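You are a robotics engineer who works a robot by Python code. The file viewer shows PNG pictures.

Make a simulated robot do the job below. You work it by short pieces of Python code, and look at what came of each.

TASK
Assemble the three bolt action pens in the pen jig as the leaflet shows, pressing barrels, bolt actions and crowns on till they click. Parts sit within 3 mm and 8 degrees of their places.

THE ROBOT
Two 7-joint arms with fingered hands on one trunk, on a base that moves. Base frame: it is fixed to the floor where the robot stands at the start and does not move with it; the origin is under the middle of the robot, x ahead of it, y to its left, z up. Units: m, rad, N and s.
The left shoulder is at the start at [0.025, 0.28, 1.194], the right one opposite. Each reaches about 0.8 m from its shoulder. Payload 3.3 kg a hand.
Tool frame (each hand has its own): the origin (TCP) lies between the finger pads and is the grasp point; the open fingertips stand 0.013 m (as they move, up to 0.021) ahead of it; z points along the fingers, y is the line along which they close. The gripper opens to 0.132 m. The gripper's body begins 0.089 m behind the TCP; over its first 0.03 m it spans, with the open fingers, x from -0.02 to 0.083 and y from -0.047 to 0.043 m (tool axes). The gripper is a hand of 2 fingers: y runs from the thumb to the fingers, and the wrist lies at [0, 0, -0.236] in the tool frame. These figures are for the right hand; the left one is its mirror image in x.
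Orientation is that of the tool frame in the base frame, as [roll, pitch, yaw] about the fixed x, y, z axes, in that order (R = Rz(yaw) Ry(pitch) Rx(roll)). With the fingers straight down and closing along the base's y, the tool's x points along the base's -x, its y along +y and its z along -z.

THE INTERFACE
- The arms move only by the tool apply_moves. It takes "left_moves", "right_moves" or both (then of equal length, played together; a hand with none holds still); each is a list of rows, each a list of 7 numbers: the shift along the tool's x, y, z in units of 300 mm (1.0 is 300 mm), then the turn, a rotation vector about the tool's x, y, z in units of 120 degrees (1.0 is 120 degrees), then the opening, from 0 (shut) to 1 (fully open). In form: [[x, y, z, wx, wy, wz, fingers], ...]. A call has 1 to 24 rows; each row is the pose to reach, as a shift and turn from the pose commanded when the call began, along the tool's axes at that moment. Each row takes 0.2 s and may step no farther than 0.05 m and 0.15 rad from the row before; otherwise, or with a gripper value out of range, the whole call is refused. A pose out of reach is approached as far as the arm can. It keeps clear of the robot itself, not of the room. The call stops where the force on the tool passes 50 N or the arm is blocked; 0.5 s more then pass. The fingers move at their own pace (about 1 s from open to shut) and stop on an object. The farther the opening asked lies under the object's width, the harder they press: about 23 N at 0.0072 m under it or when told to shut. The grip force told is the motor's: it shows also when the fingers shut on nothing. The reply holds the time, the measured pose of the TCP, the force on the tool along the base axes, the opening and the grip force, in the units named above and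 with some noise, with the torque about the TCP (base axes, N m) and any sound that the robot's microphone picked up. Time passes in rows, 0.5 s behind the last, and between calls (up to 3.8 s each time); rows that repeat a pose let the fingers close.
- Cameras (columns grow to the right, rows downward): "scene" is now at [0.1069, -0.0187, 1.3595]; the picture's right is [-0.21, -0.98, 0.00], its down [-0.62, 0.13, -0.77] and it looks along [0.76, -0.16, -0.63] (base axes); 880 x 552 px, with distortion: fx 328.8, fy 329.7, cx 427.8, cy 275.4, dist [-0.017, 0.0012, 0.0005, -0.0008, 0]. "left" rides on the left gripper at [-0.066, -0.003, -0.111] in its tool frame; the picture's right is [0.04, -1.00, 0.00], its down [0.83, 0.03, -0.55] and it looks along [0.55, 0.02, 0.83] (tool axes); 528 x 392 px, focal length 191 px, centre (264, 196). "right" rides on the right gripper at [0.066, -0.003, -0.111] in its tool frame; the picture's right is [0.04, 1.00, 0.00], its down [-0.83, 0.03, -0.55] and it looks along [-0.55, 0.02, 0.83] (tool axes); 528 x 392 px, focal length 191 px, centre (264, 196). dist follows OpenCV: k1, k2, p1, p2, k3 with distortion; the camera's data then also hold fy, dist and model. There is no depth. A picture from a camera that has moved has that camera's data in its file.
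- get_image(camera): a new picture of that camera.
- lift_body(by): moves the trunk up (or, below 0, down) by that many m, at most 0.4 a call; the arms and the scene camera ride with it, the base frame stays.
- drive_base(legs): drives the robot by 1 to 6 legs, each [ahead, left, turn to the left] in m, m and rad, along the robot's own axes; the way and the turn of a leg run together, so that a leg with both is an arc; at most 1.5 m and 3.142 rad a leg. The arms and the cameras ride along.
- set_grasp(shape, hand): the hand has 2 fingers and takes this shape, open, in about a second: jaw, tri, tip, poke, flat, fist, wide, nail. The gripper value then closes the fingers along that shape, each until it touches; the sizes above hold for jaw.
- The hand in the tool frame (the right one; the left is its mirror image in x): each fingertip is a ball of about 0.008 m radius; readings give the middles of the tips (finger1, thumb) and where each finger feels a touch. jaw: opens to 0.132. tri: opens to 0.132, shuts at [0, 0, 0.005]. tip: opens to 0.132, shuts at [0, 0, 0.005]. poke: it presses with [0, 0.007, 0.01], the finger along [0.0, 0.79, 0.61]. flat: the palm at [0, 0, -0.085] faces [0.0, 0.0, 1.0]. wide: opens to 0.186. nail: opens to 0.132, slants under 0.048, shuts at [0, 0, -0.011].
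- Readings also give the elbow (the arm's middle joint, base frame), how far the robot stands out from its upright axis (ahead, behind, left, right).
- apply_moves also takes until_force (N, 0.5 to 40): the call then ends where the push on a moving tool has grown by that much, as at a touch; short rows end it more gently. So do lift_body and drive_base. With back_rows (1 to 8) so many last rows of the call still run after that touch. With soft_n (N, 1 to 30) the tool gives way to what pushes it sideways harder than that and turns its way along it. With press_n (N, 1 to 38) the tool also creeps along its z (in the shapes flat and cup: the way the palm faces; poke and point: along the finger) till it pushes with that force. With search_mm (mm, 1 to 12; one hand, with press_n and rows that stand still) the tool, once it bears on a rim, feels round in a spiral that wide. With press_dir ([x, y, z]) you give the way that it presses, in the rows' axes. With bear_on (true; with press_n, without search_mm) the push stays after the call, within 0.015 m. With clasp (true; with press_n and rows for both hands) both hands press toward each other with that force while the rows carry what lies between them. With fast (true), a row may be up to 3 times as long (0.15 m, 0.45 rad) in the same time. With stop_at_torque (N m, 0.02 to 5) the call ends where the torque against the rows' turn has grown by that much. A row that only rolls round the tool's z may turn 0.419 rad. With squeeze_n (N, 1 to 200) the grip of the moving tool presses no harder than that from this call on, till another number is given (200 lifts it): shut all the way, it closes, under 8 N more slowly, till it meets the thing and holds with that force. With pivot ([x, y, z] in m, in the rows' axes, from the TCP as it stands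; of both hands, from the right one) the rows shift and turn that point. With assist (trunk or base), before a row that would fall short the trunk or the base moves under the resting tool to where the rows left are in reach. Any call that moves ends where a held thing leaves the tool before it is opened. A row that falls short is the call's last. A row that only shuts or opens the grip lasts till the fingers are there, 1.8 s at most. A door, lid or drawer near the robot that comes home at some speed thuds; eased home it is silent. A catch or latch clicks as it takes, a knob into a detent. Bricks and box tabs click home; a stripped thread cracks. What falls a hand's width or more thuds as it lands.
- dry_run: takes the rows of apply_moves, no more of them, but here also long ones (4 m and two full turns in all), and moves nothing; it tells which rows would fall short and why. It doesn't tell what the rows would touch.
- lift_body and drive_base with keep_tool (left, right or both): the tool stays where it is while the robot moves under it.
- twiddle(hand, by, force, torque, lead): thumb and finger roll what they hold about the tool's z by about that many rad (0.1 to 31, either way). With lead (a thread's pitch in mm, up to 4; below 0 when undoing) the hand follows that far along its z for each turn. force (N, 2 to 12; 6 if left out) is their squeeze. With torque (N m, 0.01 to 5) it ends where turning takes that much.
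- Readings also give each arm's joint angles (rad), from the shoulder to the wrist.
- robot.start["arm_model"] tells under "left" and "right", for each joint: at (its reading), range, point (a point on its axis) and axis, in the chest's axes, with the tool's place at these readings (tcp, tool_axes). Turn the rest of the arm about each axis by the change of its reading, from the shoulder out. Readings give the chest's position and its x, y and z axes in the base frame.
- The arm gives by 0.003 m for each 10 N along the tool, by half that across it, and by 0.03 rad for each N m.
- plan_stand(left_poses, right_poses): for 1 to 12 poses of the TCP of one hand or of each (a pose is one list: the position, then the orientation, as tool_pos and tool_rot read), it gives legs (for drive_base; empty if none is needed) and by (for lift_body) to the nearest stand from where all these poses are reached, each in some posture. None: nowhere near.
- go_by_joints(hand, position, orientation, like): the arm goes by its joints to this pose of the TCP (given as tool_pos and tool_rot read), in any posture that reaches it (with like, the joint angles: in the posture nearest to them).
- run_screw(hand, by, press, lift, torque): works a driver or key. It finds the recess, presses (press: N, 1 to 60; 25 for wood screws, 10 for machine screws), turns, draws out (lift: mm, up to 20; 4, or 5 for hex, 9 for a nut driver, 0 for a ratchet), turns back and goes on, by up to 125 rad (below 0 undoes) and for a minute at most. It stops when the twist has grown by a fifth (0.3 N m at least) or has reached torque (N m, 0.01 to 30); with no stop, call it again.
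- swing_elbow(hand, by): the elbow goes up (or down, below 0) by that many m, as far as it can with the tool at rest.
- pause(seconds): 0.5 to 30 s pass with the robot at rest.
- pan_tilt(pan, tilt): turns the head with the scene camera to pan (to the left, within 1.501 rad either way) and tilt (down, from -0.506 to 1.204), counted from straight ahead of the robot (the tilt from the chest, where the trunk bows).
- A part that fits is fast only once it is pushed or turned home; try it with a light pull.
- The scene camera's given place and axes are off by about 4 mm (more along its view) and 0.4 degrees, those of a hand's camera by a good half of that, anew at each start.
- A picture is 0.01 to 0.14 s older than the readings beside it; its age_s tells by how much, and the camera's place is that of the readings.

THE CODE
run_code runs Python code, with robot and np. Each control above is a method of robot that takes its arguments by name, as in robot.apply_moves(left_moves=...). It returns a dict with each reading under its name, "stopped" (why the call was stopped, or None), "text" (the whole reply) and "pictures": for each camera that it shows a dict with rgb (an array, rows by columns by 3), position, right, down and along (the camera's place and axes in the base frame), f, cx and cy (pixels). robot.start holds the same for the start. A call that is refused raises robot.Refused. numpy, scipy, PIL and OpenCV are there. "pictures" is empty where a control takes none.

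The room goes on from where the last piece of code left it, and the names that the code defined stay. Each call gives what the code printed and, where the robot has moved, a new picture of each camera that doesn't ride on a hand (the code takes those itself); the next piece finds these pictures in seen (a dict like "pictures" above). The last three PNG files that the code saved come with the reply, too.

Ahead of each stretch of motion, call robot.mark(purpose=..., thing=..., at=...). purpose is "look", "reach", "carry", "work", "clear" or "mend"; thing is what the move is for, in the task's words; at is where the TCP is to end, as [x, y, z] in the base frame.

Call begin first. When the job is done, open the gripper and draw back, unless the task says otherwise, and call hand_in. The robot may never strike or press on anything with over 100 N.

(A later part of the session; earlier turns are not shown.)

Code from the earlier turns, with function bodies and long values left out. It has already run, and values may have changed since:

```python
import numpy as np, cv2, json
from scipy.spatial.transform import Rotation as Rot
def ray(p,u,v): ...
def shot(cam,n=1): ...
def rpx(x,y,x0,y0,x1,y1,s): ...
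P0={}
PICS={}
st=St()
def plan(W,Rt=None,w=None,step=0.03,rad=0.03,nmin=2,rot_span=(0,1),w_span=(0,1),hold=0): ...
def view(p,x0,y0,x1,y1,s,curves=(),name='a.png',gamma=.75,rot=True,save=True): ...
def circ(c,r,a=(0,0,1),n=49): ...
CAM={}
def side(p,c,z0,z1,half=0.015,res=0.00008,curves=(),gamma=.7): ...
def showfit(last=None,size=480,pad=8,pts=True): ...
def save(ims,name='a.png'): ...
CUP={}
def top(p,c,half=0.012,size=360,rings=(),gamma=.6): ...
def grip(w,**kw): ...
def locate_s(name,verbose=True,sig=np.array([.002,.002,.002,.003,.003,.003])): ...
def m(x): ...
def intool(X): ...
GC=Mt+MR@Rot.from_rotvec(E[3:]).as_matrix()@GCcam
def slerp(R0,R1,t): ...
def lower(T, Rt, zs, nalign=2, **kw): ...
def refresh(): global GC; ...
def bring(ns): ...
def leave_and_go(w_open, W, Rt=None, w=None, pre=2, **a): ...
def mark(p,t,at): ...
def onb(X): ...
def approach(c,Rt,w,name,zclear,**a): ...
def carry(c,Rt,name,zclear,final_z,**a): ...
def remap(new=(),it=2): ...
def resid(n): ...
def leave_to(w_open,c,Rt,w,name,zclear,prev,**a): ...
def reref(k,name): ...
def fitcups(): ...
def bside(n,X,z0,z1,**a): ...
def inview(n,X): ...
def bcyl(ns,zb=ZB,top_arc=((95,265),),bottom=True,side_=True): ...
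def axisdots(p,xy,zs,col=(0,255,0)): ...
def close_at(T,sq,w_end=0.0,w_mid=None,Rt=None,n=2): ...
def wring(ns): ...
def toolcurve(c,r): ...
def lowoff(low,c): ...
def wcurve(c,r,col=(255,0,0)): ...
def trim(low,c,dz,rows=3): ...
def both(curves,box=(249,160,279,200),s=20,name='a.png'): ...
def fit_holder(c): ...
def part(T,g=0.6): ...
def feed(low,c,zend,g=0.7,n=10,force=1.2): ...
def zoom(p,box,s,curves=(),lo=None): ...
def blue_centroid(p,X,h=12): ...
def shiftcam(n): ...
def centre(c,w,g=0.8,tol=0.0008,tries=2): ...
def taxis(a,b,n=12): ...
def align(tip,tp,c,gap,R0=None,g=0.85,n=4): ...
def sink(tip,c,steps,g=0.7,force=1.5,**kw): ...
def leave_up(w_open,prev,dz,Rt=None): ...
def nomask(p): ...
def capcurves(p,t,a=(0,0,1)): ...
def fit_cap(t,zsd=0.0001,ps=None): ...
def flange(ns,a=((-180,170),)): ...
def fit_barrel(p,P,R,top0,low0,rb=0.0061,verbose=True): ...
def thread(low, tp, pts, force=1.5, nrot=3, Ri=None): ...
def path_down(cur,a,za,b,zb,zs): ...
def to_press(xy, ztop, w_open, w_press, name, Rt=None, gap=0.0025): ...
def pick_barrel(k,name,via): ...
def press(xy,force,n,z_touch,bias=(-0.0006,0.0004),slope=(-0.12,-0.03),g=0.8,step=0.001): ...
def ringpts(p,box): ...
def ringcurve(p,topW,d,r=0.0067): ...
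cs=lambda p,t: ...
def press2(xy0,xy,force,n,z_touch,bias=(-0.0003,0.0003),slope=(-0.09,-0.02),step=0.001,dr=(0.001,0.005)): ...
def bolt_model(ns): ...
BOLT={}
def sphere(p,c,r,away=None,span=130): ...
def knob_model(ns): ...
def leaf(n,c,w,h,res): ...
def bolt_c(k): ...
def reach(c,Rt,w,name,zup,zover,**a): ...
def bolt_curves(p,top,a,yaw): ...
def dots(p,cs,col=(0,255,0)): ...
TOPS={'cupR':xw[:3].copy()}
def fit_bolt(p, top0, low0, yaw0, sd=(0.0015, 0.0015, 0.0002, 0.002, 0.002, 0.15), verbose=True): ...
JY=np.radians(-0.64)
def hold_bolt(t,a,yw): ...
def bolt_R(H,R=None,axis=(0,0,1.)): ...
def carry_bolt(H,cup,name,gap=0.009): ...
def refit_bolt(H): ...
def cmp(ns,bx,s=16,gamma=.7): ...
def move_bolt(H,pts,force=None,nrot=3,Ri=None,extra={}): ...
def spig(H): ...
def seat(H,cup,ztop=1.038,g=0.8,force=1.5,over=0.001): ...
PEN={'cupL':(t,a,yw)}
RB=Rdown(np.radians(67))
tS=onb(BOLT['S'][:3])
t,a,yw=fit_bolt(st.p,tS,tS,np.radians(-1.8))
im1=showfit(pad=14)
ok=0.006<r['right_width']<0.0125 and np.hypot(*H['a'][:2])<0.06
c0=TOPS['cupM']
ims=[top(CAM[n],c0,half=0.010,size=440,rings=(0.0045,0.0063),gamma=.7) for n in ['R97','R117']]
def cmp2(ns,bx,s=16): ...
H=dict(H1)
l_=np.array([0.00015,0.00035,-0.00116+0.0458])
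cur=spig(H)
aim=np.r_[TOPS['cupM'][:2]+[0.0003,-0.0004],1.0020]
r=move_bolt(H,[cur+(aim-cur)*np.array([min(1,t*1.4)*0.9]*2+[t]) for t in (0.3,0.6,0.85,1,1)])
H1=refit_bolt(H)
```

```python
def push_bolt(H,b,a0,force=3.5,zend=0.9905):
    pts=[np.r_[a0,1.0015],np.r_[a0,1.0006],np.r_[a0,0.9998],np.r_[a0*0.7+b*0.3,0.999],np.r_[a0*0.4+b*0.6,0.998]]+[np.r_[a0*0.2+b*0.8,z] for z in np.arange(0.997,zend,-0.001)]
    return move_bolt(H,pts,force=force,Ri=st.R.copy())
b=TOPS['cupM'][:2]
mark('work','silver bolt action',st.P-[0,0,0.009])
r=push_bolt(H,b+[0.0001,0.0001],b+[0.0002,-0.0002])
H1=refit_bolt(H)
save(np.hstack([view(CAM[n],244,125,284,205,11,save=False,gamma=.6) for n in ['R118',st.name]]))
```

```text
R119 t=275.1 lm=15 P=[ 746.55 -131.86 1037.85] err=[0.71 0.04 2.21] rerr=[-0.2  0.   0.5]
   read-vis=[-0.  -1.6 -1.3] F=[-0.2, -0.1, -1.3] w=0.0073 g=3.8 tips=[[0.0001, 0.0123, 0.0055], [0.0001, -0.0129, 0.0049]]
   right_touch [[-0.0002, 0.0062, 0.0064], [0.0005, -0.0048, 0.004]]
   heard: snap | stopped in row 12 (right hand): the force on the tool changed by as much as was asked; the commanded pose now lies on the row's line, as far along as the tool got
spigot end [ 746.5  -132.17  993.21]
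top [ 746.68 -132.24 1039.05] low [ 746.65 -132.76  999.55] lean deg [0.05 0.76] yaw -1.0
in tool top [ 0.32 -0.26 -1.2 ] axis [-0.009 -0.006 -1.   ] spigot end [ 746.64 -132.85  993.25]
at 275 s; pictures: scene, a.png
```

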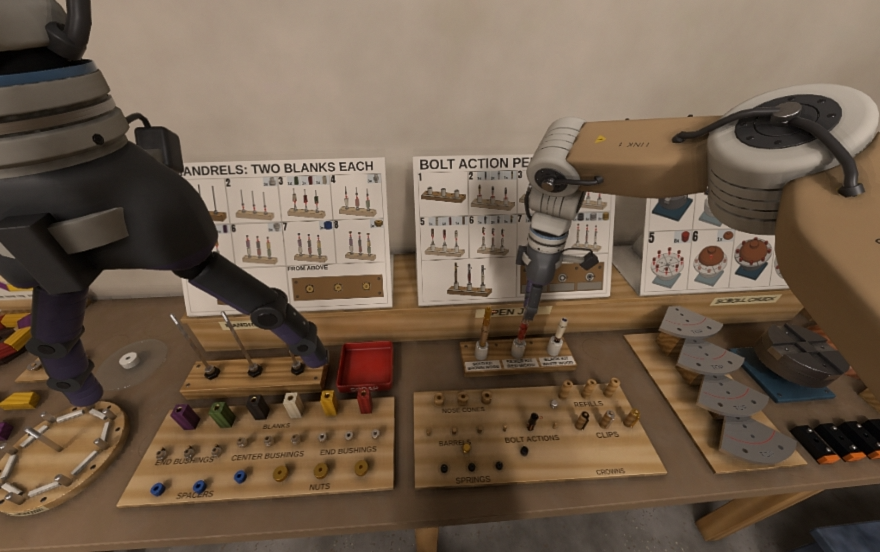

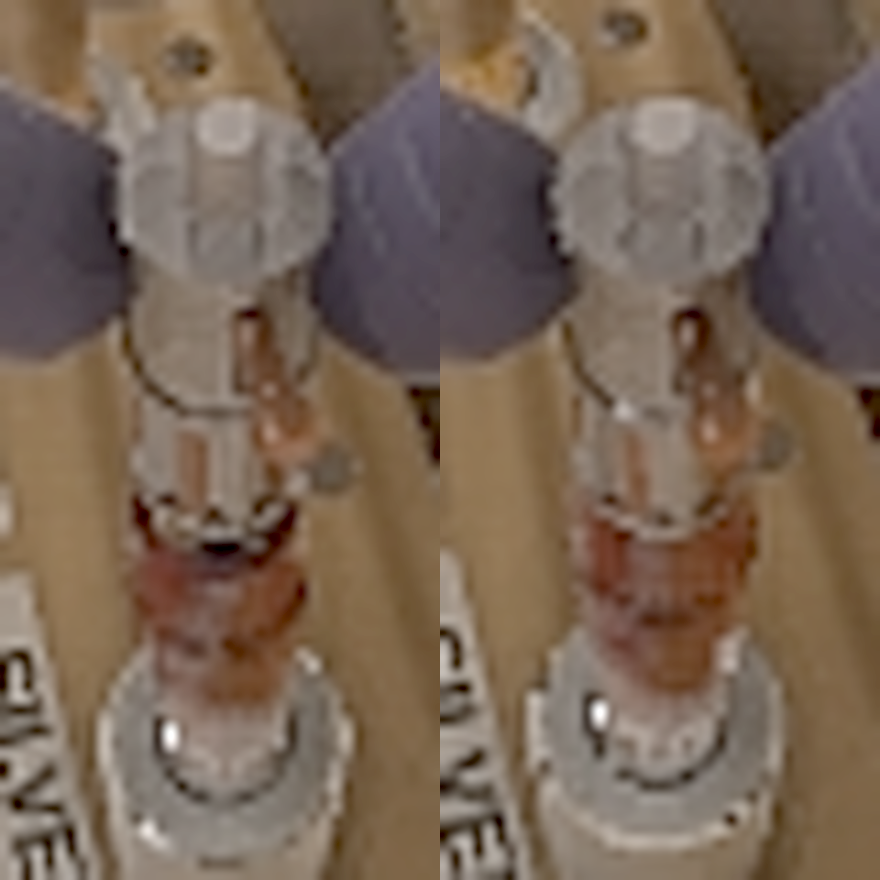

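```python
r=leave_up(0.025,'silver bolt action',0.023); aS=st.name
t,a,yw=fit_bolt(st.p,np.r_[CUP['cupM'][:2]+[0,0.001],1.0388],np.r_[CUP['cupM'][:2],1.0],JY,sd=(.003,.003,.0002,.002,.002,.1)); im1=showfit(pad=10)
PEN['cupM']=(t,a,yw)
c=bolt_c('K')
r=reach(c,RB,0.025,'black bolt action',st.P[2]+0.004,0.995,rot_span=(0.0,0.8))
print('offset',((intool(c)-GC)*1000).round(2))
tK=onb(BOLT['K'][:3]); fit_bolt(st.p,tK,tK,np.radians(-1.8)); print(tK*1000); save(np.hstack([im1,showfit(pad=14)]))
```

```text
R120 t=276.9 lm=17 P=[ 746.77 -130.69 1061.91] err=[0.22 1.17 1.06]
   read-vis=[-0.1 -0.7 -1.3] F=[-0.3, 0.0, 0.0] w=0.0246 g=0.2 tips=[[0.001, 0.0194, 0.005], [0.0, -0.0226, 0.0053]]
top [ 746.42 -132.2  1038.76] low [ 745.66 -133.45  999.26] lean deg [1.1  1.82] yaw -5.0
R121 landmarks 9 rms px 0.209 d [-0.41  1.01 -0.78  0.52  0.19  1.06]
R121 t=280.6 lm=9 P=[ 586.15 -113.02  934.  ] err=[ 0.11 -1.84 -0.5 ] rerr=[1.5 2.8 3. ]
   read-vis=[ 0.3 -0.7 -1.5] F=[-0.3, 0.0, -1.0] w=0.0262 g=0.1 tips=[[0.001, 0.0194, 0.005], [-0.0002, -0.021, 0.004]]
   right_mean force [0.25, -0.06, 0.01]
   heard: pop
offset [-1.65  0.8  -0.5 ]
top [ 586.31 -111.51  936.57] low [ 586.31 -111.62  897.07] lean deg [0.   0.16] yaw -2.5
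[ 586.3543 -111.4026  936.5475]
at 281 s; pictures: scene, a.png
```

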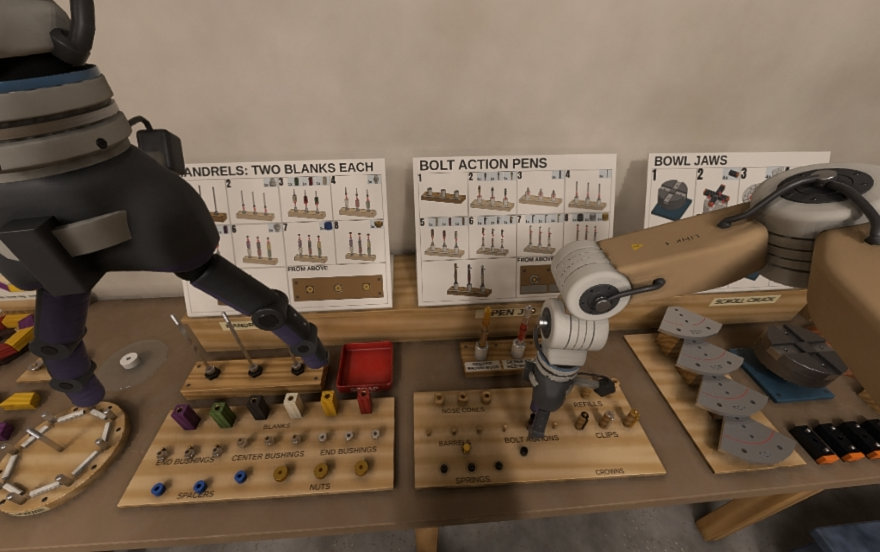

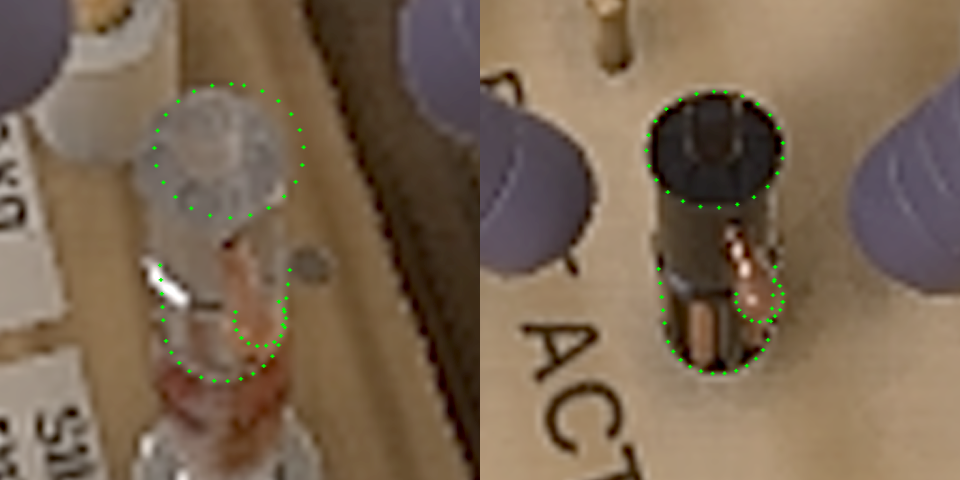

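```python
PICS['S121']=shot('scene',6); ps=locate_s('S121')
cur=[axisdots(ps,CUP[k],np.arange(0.935,1.05,0.01)) for k in CUP]
a_=view(ps,465,295,565,375,7,cur,save=False,rot=False); b_=view(ps,465,295,565,375,7,save=False,rot=False)
save(np.hstack([a_,b_]))
save(view(st.p,0,0,528,392,2,save=False),'b.png')
save(np.hstack([view(CAM[n],239,115,289,205,9,save=False,gamma=.7) for n in ['R119','R120','R114']]),'c.png')
print(st.r['text'])
```

```text
S121 22 rms 0.193 [-0.93  0.8   0.62  1.1  -1.05 -0.74]
time_s: 280.6
left_tool_pos: [0.4613, 0.2395, 1.2894]
left_tool_rot: [3.14, -0.001, -3.012]
left_wrist_force: [-0.3, -0.5, -0.3]
left_mean force: [0.29, -0.06, -0.08]
left_torque: [0.0, 0.01, 0.01]
left_width: 0.1319
left_gripper_force: 0.1
left_shape: jaw
left_fingertips: [[0.0005, 0.0738, 0.005], [-0.0007, -0.0751, 0.0042]]
left_joint angles: [2.546, 0.206, -1.606, 1.834, -1.456, 0.958, -1.471]
left_elbow: [0.3548, 0.4312, 1.5584]
right_tool_pos: [0.5865, -0.1137, 0.9325]
right_tool_rot: [3.139, -0.001, -1.969]
right_wrist_force: [-0.3, 0.0, -1.0]
right_mean force: [0.25, -0.06, 0.01]
right_torque: [-0.01, -0.02, -0.02]
right_width: 0.0262
right_gripper_force: 0.1
right_shape: jaw
right_fingertips: [[0.001, 0.0194, 0.005], [-0.0002, -0.021, 0.004]]
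right_joint angles: [1.689, 0.6, -2.105, 1.936, -1.098, -0.072, 0.251]
right_elbow: [0.5405, -0.2863, 1.3354]
right joints allow a turn about the tool's z of: [2.793, -3.316]
trunk travel left (down, up): [-0.598, 0.163]
robot x, y, heading: [0.2093, 0.1007, 0.127]
stands out: [0.402, 0.294, 0.36, 0.496]
chest position: [0.2185, 0.0984, 1.3176]
chest axes: [[0.9915, 0.1301, -0.0082], [-0.1301, 0.9915, 0.0008], [0.0083, 0.0003, 1.0]]
head pan, tilt: [-0.211, 0.682]
heard: pop
at 281 s; pictures: a.png, b.png, c.png
```

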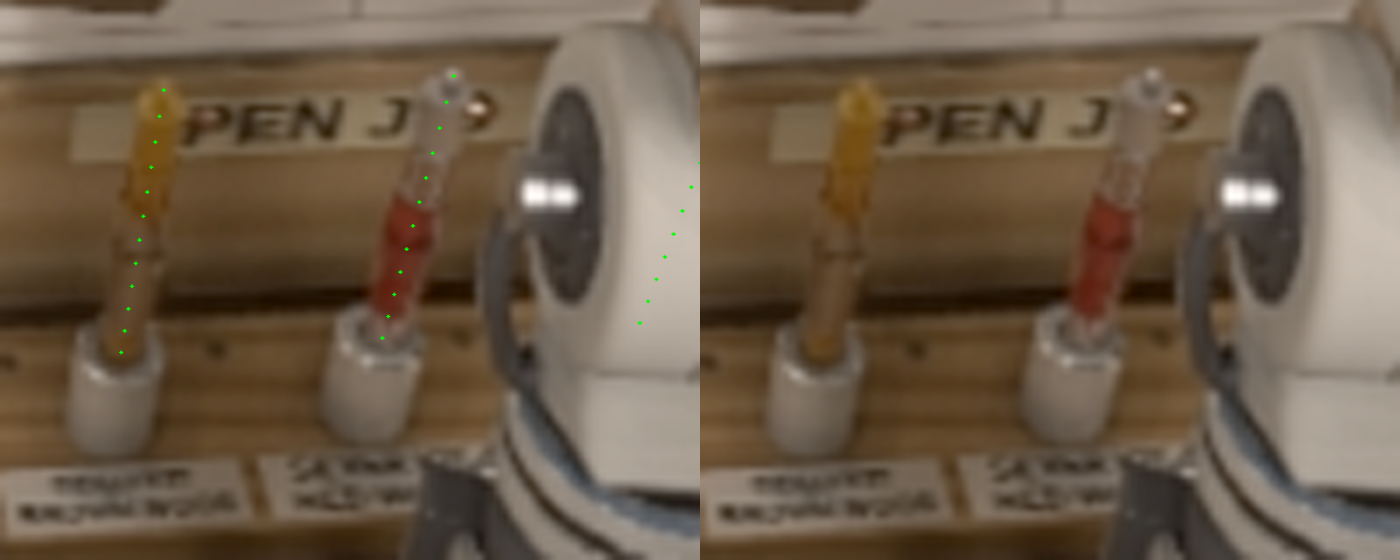

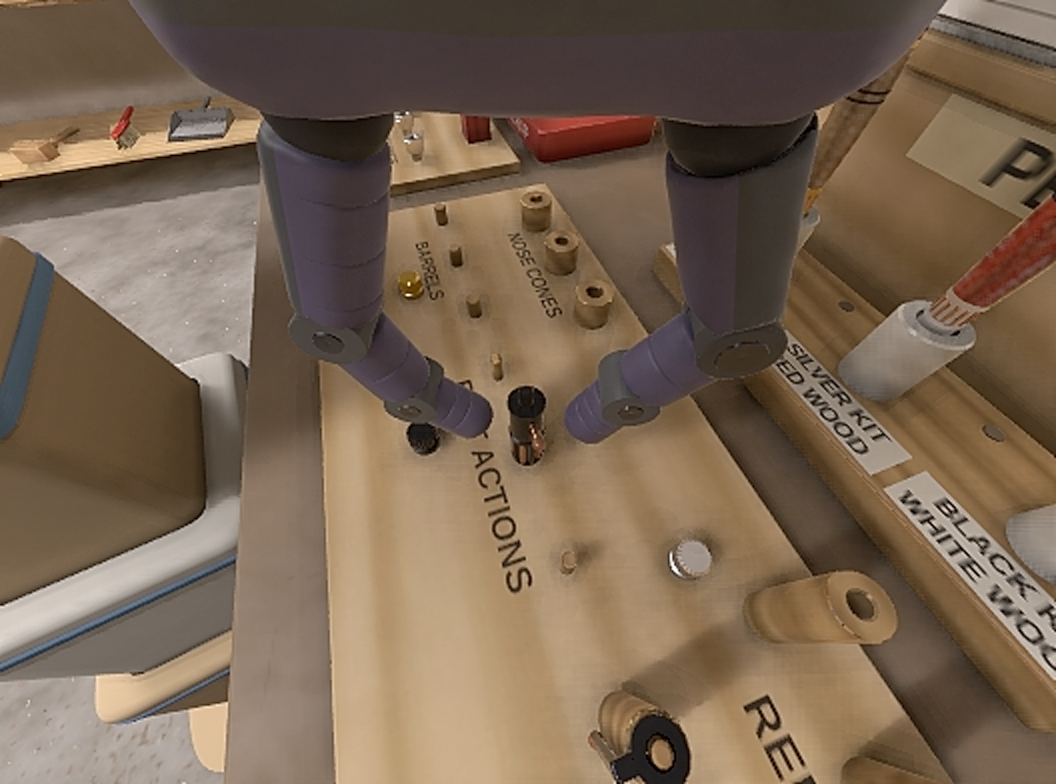

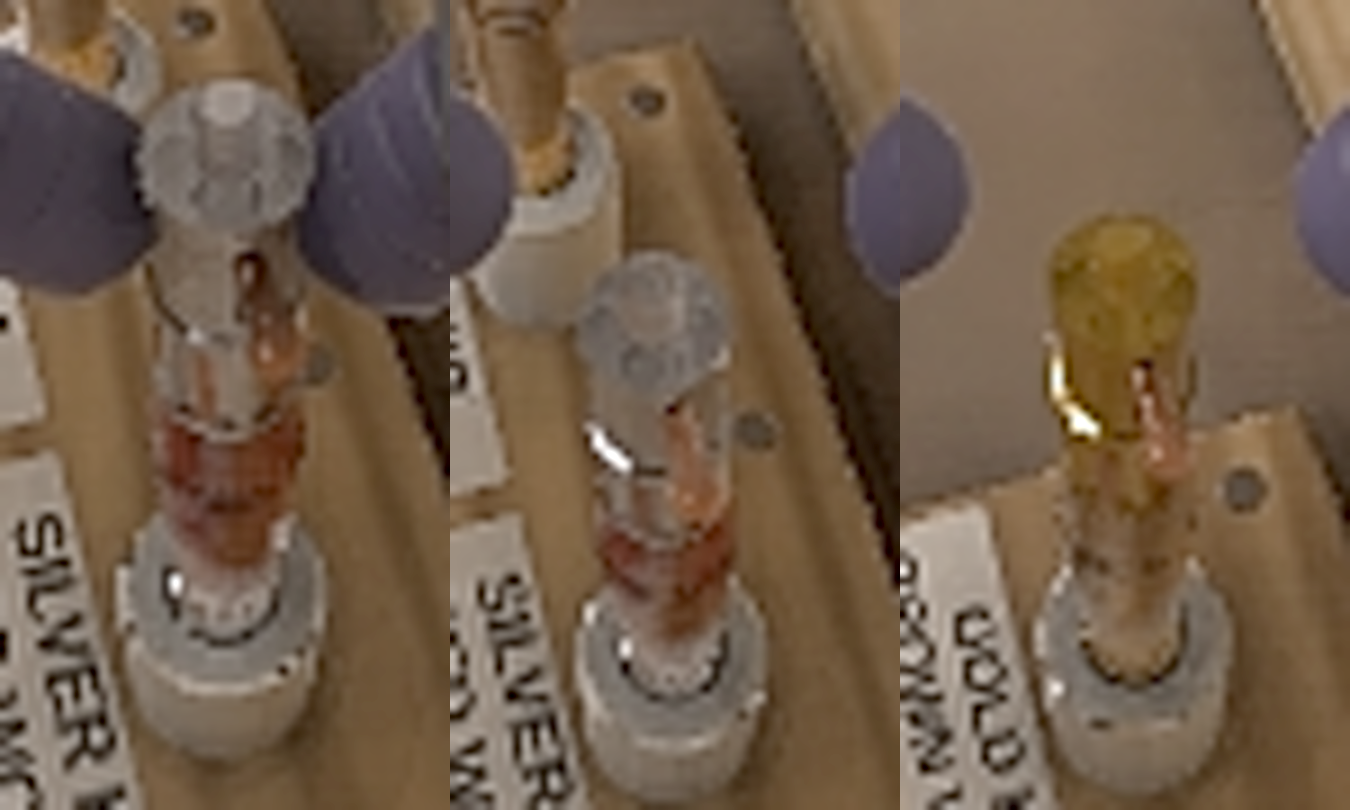

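```python
ims=[side(CAM[n],CUP['cupM'],0.925,1.0,half=0.016,res=0.0001) for n in ['R106','R115','R116','R121']]
save(np.hstack(ims))
ims=[side(CAM[n],CUP['cupM'],0.925,1.06,half=0.025,res=0.0002) for n in ['S121']]+[side(CAM[n],CUP['cupL'],0.925,1.06,half=0.025,res=0.0002) for n in ['S121']]
save(np.hstack(ims),'b.png')
```

```text
at 281 s; pictures: a.png, b.png
```

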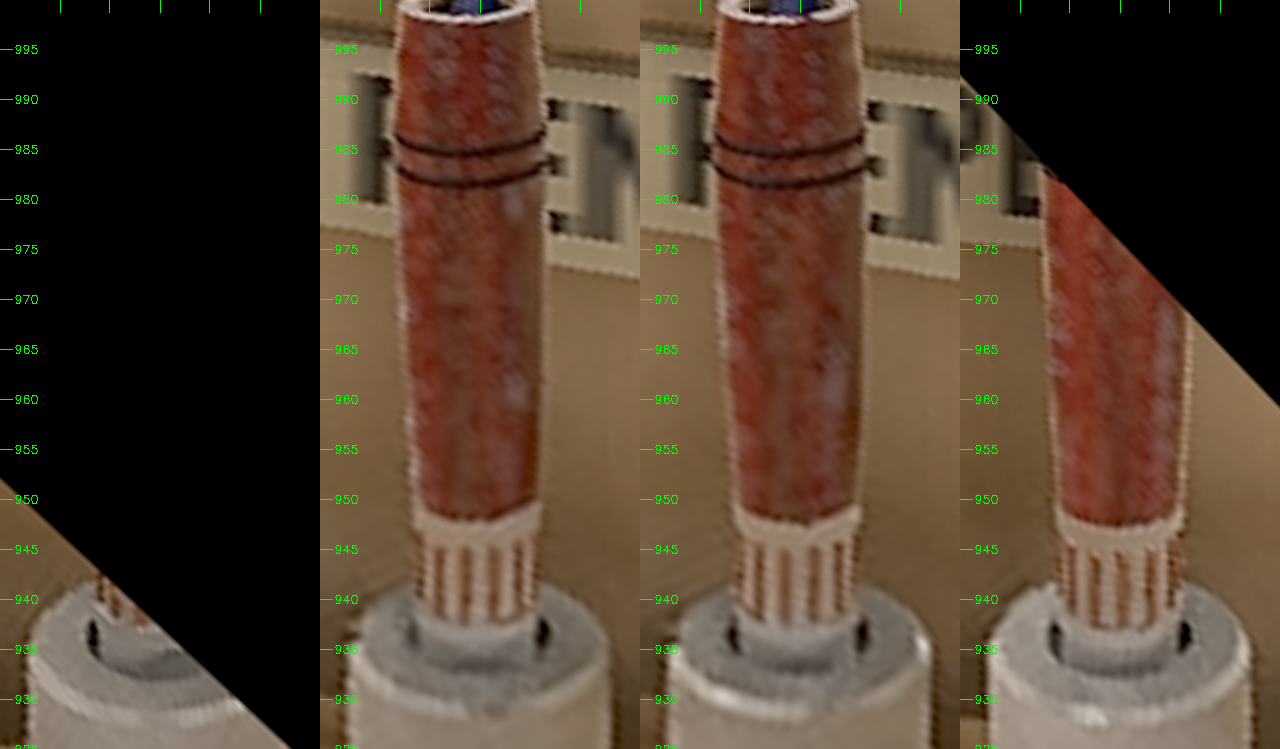

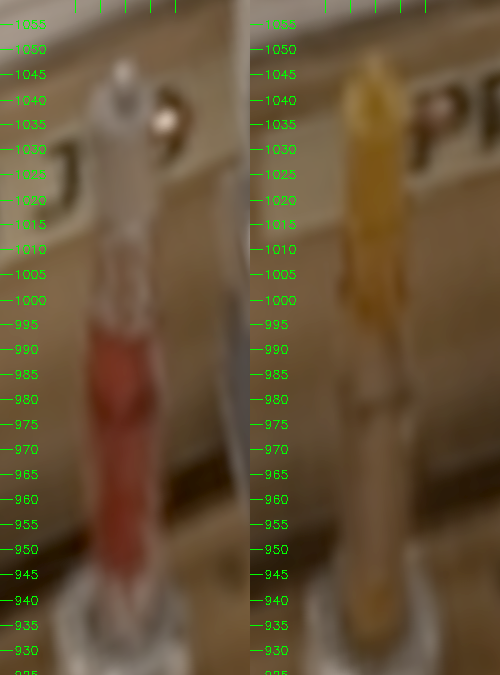

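```python
def ray_x(p,u,v,x):
    o,d=ray(p,u,v); o=intool(o); d=st.R.T@d; return o+d*(x-o[0])/d[0]
for nm,(X,Y,xp) in dict(ftip=(470,415,0),fj1=(405,405,0.010),fj2=(327,340,0.011),fb=(330,140,0.0),ttip=(588,420,0),tj1=(630,408,0.010),tj2=(745,355,0.013),tb=(740,130,0.0)).items():
    u,v=rpx(X,Y,0,0,528,392,2); print(nm,(ray_x(st.p,u,v,xp)*1000).round(1))
```

```text
ftip [ 0.  20.1  5.4]
fj1 [ 10.   35.  -16.7]
fj2 [ 11.   44.6 -45.8]
fb [  0.   31.6 -82.3]
ttip [  0.  -21.3   6. ]
tj1 [ 10.  -29.2 -19.4]
tj2 [ 13.  -46.9 -47.5]
tb [  0.  -32.3 -84.6]
at 281 s; pictures: none, as the robot has not moved
```

```python
def hand_spheres(w):
    tip=w/2+0.008; S=[]
    pts=[(tip,0.005,0.008),(tip*0.75+0.0166,-0.018,0.011),(tip*0.35+0.039,-0.0465,0.014),(0.032,-0.084,0.014)]
    for a,b in zip(pts[:-1],pts[1:]):
        for t in np.linspace(0,1,6):
            y,z,r=np.array(a)*(1-t)+np.array(b)*t; S+=[(0,y,z,r),(0,-y,z,r)]
    for x in (-0.01,0.02,0.05,0.073):
        for y in (-0.037,-0.012,0.012,0.033): S.append((x,y,-0.101,0.013))
    return np.array(S)
PTOP={'cupL':1.046,'cupM':1.047,'cupR':1.001}
def obstacles():
    O={}
    for k in CUP:
        c=CUP[k]; O[k]=(np.r_[c[:2],0.93],np.r_[c[:2],PTOP[k]-0.008],0.008)
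        O[k+'top']=(np.r_[c[:2],PTOP[k]-0.01],np.r_[c[:2],PTOP[k]-0.004],0.004)
        if PTOP[k]>1.03: O[k+'handle']=(np.r_[c[:2],1.033],np.r_[c[0],c[1]-0.0135,1.033],0.0025)
    for k in ('ref1','ref2','ref3'):
        x=onb(P0[k]+[0,0.0013,0]); O[k]=(np.r_[x[:2],0.89],np.r_[x[:2],0.931],0.009)
    for k in ('noseS','noseG','noseK'):
        x=onb(P0[k]+[0,0.0013,0]); O[k]=(np.r_[x[:2],0.89],np.r_[x[:2],0.912],0.011)
    for k in ('clipK','clipS','clipG'):
        x=onb(P0[k]+[0,0.0013,0]); O[k]=(np.r_[x[:2],0.89],np.r_[x[:2],0.930],0.008)
    O.update(EXTRA); return O
EXTRA={}
def clearance(rows,held=None,skip=(),show=4):
    O=obstacles(); best={}; prev=np.r_[np.zeros(6),st.w/0.132]
    for i,row in enumerate(rows):
        row=np.array(row)
        for t in np.linspace(0,1,7)[1:]:
            q=prev+(row-prev)*t; P=st.P+st.R@q[:3]*0.3; R=st.R@Rot.from_rotvec(q[3:6]*2*np.pi/3).as_matrix()
            S=hand_spheres(max(q[6]*0.132,st.r['right_width'] if held is not None else 0))
            if held is not None: S=np.vstack([S,held])
            X=P+S[:,:3]@R.T
            for k,(a,b,r) in O.items():
                if any(k.startswith(s) for s in skip): continue
                u=np.clip((X-a)@(b-a)/((b-a)@(b-a)),0,1); d=(np.linalg.norm(X-a-u[:,None]*(b-a),axis=1)-S[:,3]-r).min()
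                if k not in best or d<best[k][0]: best[k]=(d,i)
        prev=row
    out=sorted(best.items(),key=lambda kv:kv[1][0])[:show]; print('clearance mm',[(k,round(v[0]*1000,1),v[1]) for k,v in out]); return out[0][1][0]
centre(c,0.023,g=0.8)
r=grip(0.0,squeeze_n=4)
t,a,yw=fit_bolt(st.p,tK,tK,np.radians(-1.8)); im1=showfit(pad=14)
H=hold_bolt(t,a,yw); print('in tool top',(H['t']*1000).round(2),'axis',H['a'].round(3)); save(im1)
Rt=bolt_R(H); low=H['t']-H['a']*0.0458; T=np.r_[TOPS['cupR'][:2],0.9985+0.009]-Rt@low
rows,_=plan([np.r_[st.P[:2],T[2]+0.006],np.r_[T[:2],T[2]+0.006],T],Rt,hold=2,rad=0.04,step=0.028,rot_span=(0.3,0.9))
held=np.array([list(H['t']-H['a']*d)+[0.0065] for d in np.arange(0.0,0.04,0.006)]+[list(H['t']-H['a']*0.042)+[0.004]])
clearance(rows,held)
```

```text
R122 landmarks 10 rms px 0.176 d [-0.16  1.1  -0.35  1.02  0.18  1.57]
R122 t=281.5 lm=10 P=[ 586.77 -111.28  934.68] err=[0.69 0.28 0.17]
   read-vis=[ 0.9 -0.  -1.2] F=[-0.6, 0.5, -0.4] w=0.0214 g=0.1 tips=[[0.0004, 0.0185, 0.0046], [0.0005, -0.0198, 0.0061]]
offset (tool) [0.19 0.69 0.17]
R123 landmarks 10 rms px 0.152 d [-0.17  1.1  -0.38  1.02  0.3   1.44]
R123 t=282.6 lm=10 P=[ 586.74 -111.37  934.6 ]
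   read-vis=[ 1.  -0.  -1.2] F=[-0.7, 0.3, 0.2] w=0.0104 g=4.0 tips=[[-0.0004, 0.0132, 0.0053], [0.0003, -0.0129, 0.0035]]
   right_mean force [-0.21, 0.2, 0.58]
   right_touch [[0.0001, 0.0069, 0.0051], [-0.0001, -0.0055, 0.0035]]
top [ 587.05 -111.56  936.67] low [ 586.59 -111.34  897.17] lean deg [ 0.67 -0.31] yaw -3.3
in tool top [ 0.05 -0.35 -2.06] axis [ 0.   -0.01 -1.  ]
clearance mm [('cupR', np.float64(6.3), 13), ('cupRtop', np.float64(6.3), 13), ('cupMhandle', np.float64(46.3), 10), ('cupM', np.float64(50.1), 9)]
at 283 s; pictures: scene, a.png
```

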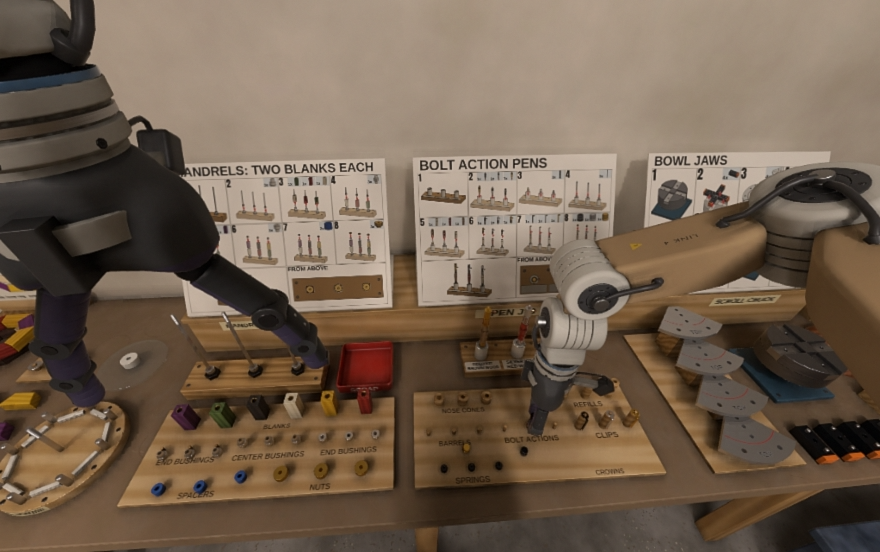

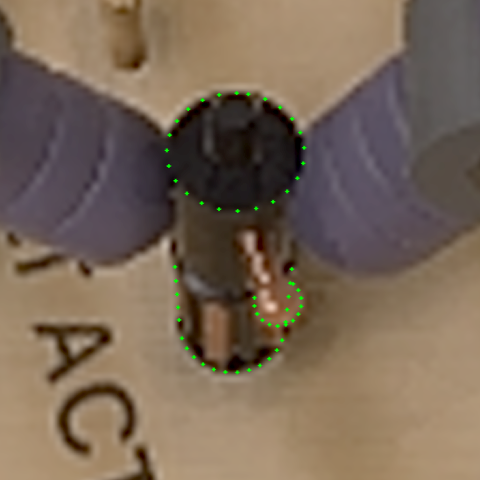

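```python
r=carry_bolt(H,'cupR','black bolt action')
H1=refit_bolt(H); save(showfit(pad=14))
both(dots(st.p,[circ(TOPS['cupR'],0.0045,n=20),circ(TOPS['cupR'],0.0063,n=20)]),box=(244,135,284,205),s=12,name='b.png'); print(TOPS['cupR']*1000)
save(np.hstack([side(st.p,CUP[k],0.925,1.06,half=0.022,res=0.00016) for k in ('cupM','cupL')]),'c.png')
```

```text
R124 landmarks 14 rms px 0.148 d [-1.37  1.91 -0.07 -0.17  0.02  1.88]
R124 t=286.6 lm=14 P=[ 743.84 -212.03 1051.85] err=[-1.8   0.87  0.62] rerr=[ 1.6 -5.2 -4.9]
   read-vis=[-0.2 -1.3 -1.4] F=[-0.4, 0.3, -0.6] w=0.0074 g=3.9 tips=[[-0.0001, 0.0134, 0.0057], [0.0005, -0.0127, 0.0053]]
   right_mean force [0.24, -0.08, -0.38]
   right_touch [[0.0004, 0.0071, 0.0045], [-0.0001, -0.0062, 0.0058]]
top [ 743.9  -212.39 1053.9 ] low [ 744.6  -211.99 1014.4 ] lean deg [-1.03 -0.57] yaw -3.1
in tool top [ 0.31 -0.21 -2.05] axis [ 0.013 -0.001 -1.   ] spigot end [ 744.72 -211.93 1008.11]
[ 745.9315 -213.0551  998.4993]
at 287 s; pictures: scene, a.png, b.png, c.png
```

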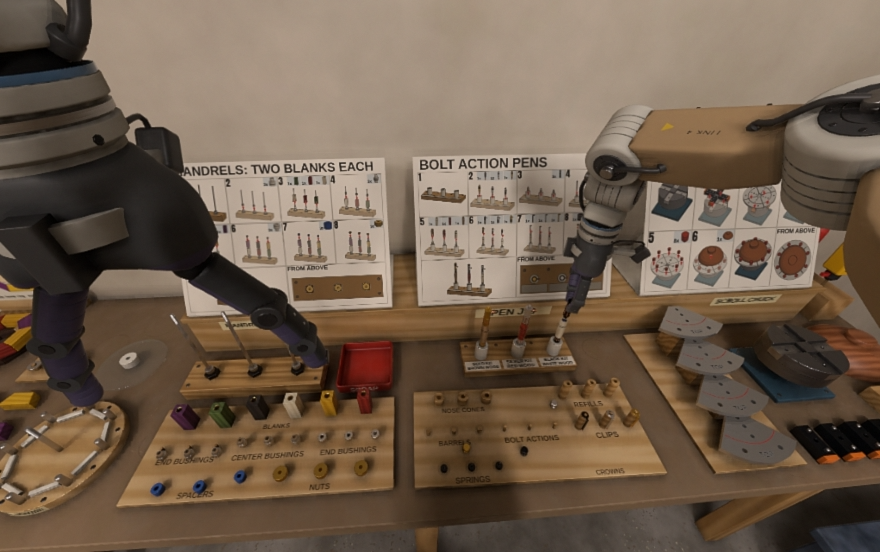

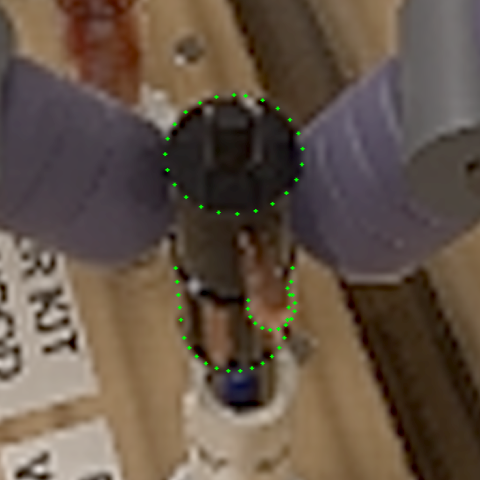

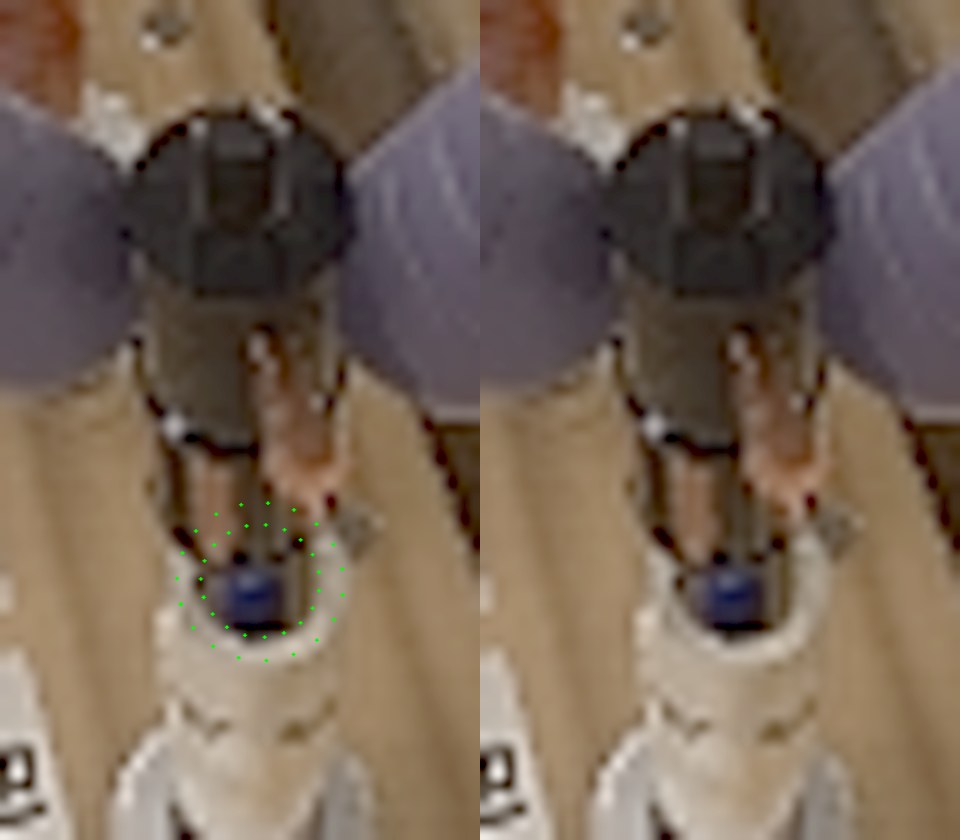

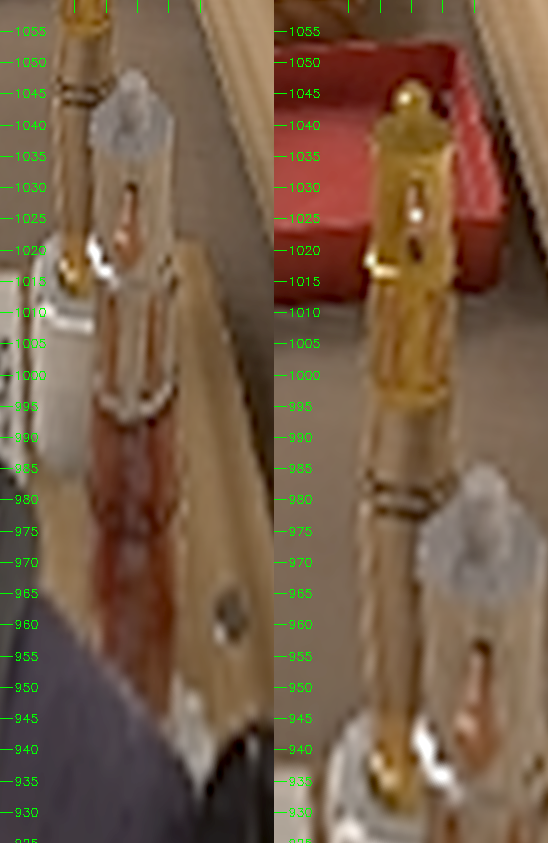

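```python
H=dict(H1); H['t']=np.array([0.00022,-0.00027,-0.00205]); l_=np.array([-0.0001,-0.00005,-0.00205+0.0458]); H['a']=(H['t']-l_)/np.linalg.norm(H['t']-l_)
cur=spig(H); print(cur*1000); aim=np.r_[TOPS['cupR'][:2]+[-0.0003,0.0001],1.0020]
r=move_bolt(H,[cur+(aim-cur)*np.array([min(1,t*1.4)*0.9]*2+[t]) for t in (0.3,0.6,0.85,1,1)])
H1=refit_bolt(H); print('aim',aim*1000)
both(dots(st.p,[circ(TOPS['cupR'],0.0045,n=20),circ(TOPS['cupR'],0.0063,n=20)]),box=(244,135,284,205),s=12)
```

```text
[ 744.5408 -212.0447 1008.1073]
R125 landmarks 14 rms px 0.144 d [-0.28 -0.55  1.03 -1.18  1.24  2.53]
R125 t=287.7 lm=14 P=[ 745.41 -213.01 1043.84] err=[ 0.07 -0.42 -1.91] rerr=[2.6 3.  3. ]
   read-vis=[-0.6 -1.6 -1.6] F=[-0.2, 0.5, 0.0] w=0.0074 g=4.0 tips=[[-0.0001, 0.0134, 0.0057], [0.0005, -0.0127, 0.0053]]
   right_touch [[0.0002, 0.0073, 0.0051], [0.0, -0.0061, 0.0046]]
spigot end [ 745.47 -213.18 1000.09]
top [ 745.53 -213.38 1045.88] low [ 745.53 -213.31 1006.38] lean deg [ 0.   -0.11] yaw -0.6
in tool top [ 0.33 -0.22 -2.03] axis [ 0.007 -0.002 -1.   ] spigot end [ 745.53 -213.3  1000.08]
aim [ 745.6315 -212.9551 1002.    ]
at 288 s; pictures: scene, a.png
```

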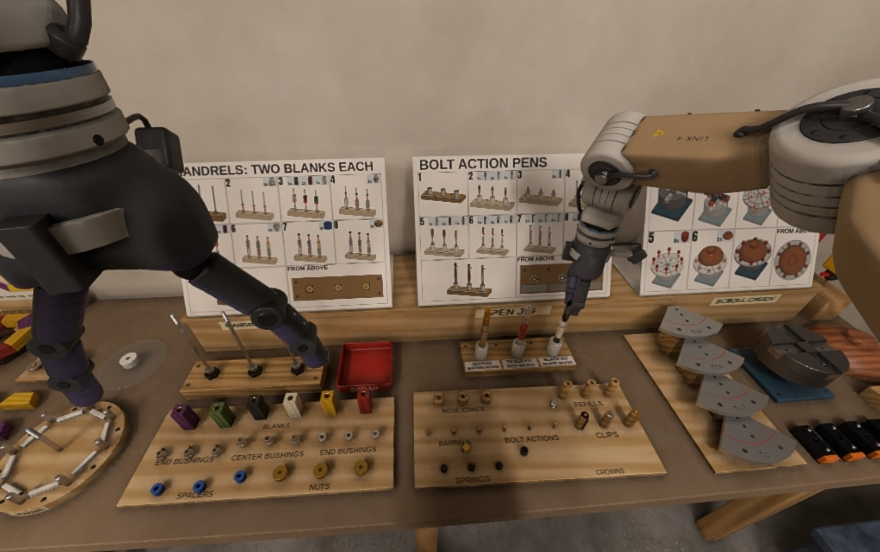

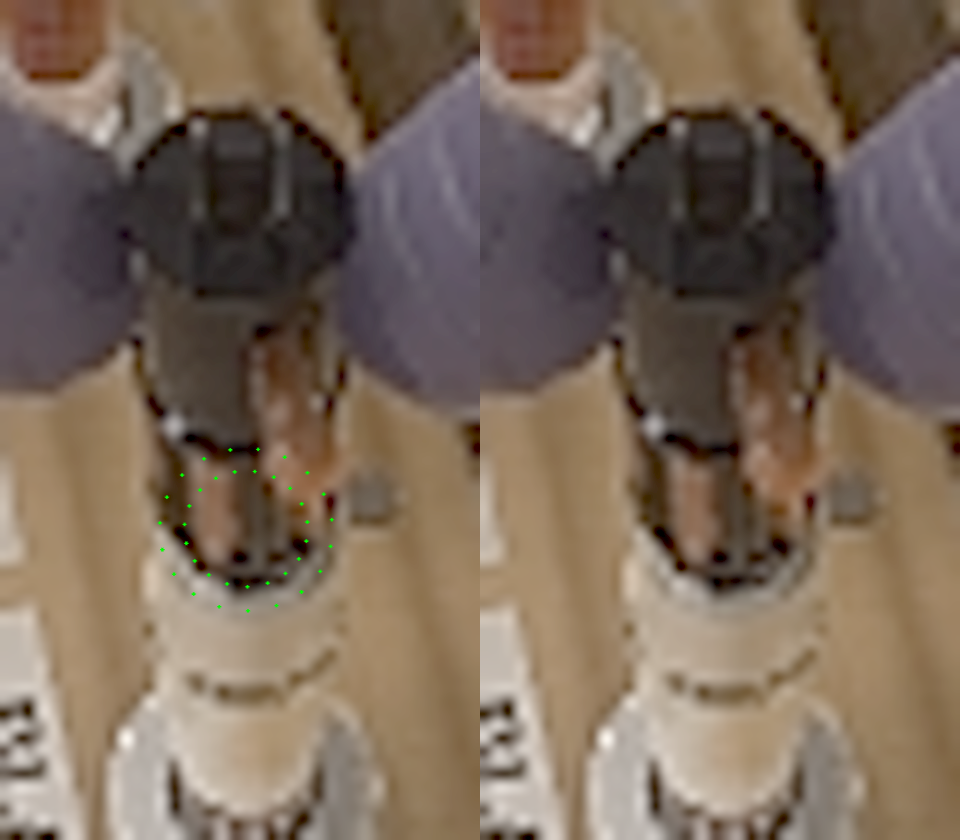

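```python
b=TOPS['cupR'][:2]+[-0.0002,-0.0001]
mark('work','black bolt action',st.P-[0,0,0.007])
r=move_bolt(H,[np.r_[b,z] for z in np.arange(0.9994,0.9895,-0.001)],force=4,Ri=st.R.copy())
H1=refit_bolt(H)
save(np.hstack([view(CAM[n],244,125,284,205,11,save=False,gamma=.6) for n in ['R125',st.name]]))
save(np.hstack([side(CAM[n],CUP['cupM'],0.925,1.06,half=0.022,res=0.00016) for n in ('R124','R125',st.name)]),'c.png')
```

```text
R126 landmarks 14 rms px 0.135 d [-1.08  0.4   1.09 -1.01  0.57  2.3 ]
R126 t=290.0 lm=14 P=[ 745.35 -212.39 1036.34] err=[-0.33  0.61  2.2 ] rerr=[ 0.5 -0.7 -1. ]
   read-vis=[-0.1 -0.1 -0.9] F=[-0.4, 0.6, 2.5] w=0.0074 g=4.5 tips=[[0.0005, 0.012, 0.005], [0.0005, -0.0127, 0.0053]]
   right_touch [[-0.0001, 0.0068, 0.0053], [0.0, -0.0059, 0.0049]]
spigot end [ 745.43 -212.53  992.6 ]
top [ 745.47 -212.47 1038.42] low [ 745.56 -212.87  998.92] lean deg [-0.14  0.58] yaw -0.7
in tool top [ 0.05 -0.14 -2.08] axis [-0.004  0.004 -1.   ] spigot end [ 745.58 -212.93  992.62]
at 290 s; pictures: scene, a.png, c.png
```

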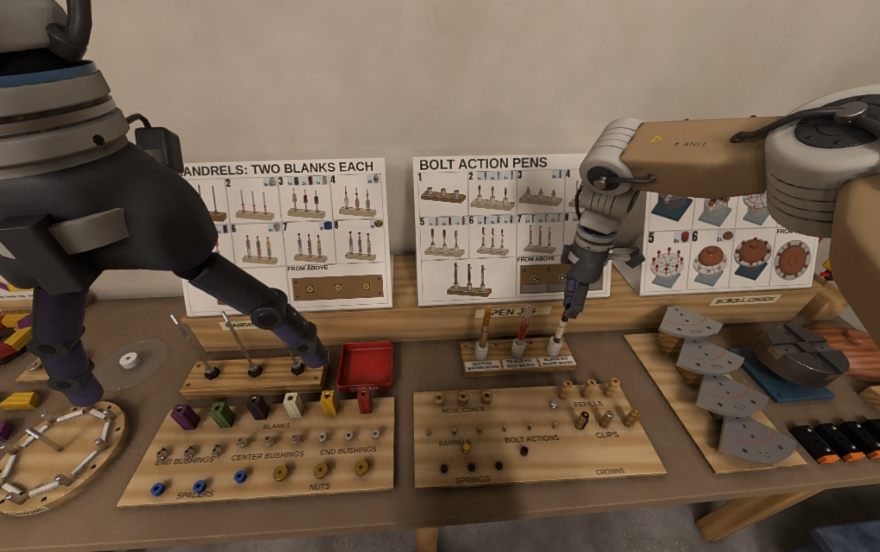

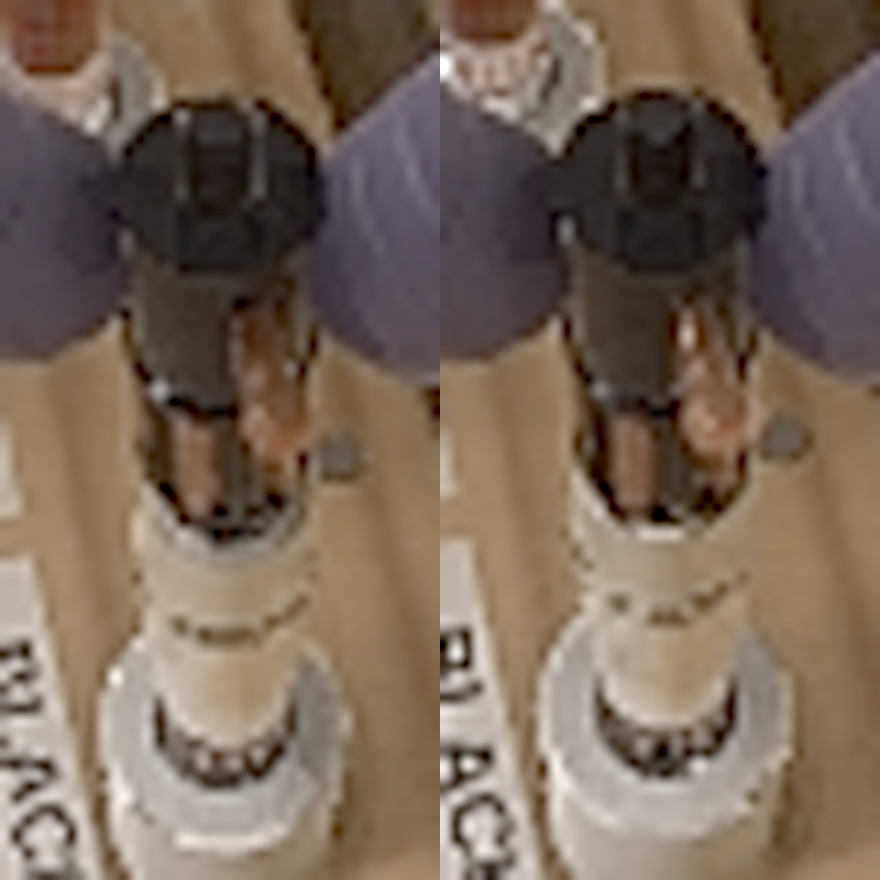

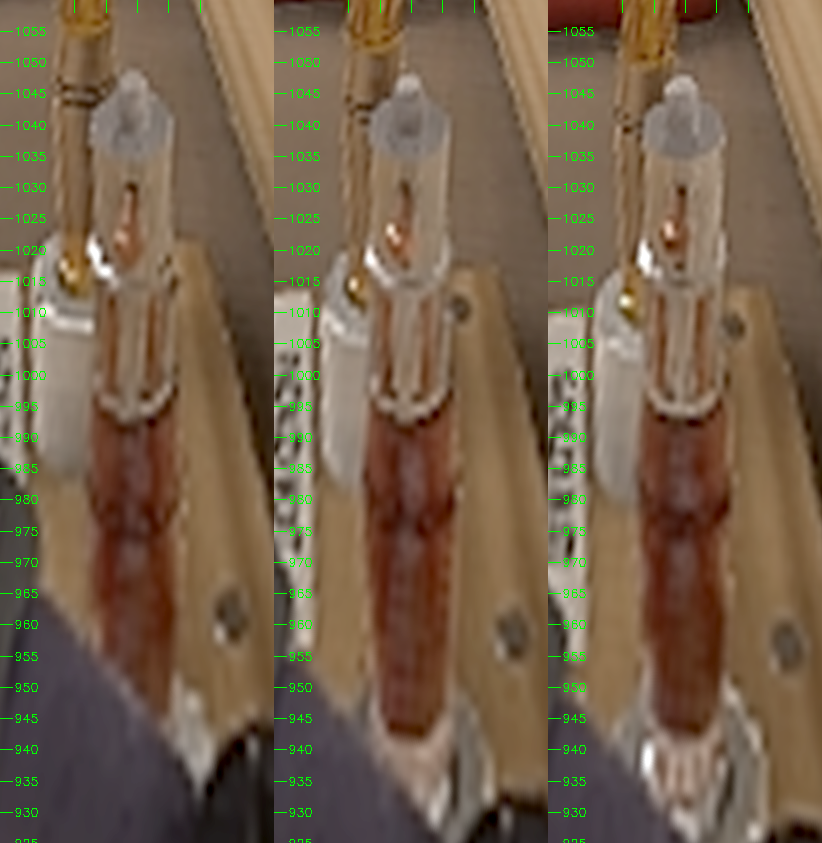

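```python
r=lower(st.P[:2]+[0.0001,-0.0005],st.R.copy(),list(st.P[2]-np.arange(1,7)*0.0007),nalign=3,until_force=3.5)
H1=refit_bolt(H1)
save(np.hstack([view(CAM[n],244,125,284,205,11,save=False,gamma=.6) for n in ['R126',st.name]]))
```

```text
R127 landmarks 13 rms px 0.145 d [-1.37 -0.03 -0.09 -0.14  1.74  3.21]
R127 t=291.9 lm=13 P=[ 745.98 -213.35 1034.1 ] err=[ 0.53 -0.47  1.95] rerr=[-0.2 -0.2  0.1]
   read-vis=[-0.6 -0.8 -0.7] F=[0.6, -0.5, -0.8] w=0.0069 g=3.9 tips=[[-0.0001, 0.0111, 0.0043], [-0.0001, -0.0125, 0.0045]]
   right_touch [[0.0001, 0.0065, 0.0054], [-0.0001, -0.0061, 0.0051]]
   heard: snap | stopped in row 6 (right hand): the force on the tool changed by as much as was asked; the commanded pose now lies on the row's line, as far along as the tool got
top [ 746.44 -212.23 1036.21] low [ 746.4  -212.57  996.71] lean deg [0.07 0.5 ] yaw -1.5
in tool top [-1.2  -0.1  -2.12] axis [-0.004 -0.    -1.   ] spigot end [ 746.39 -212.63  990.41]
at 292 s; pictures: scene, a.png
```

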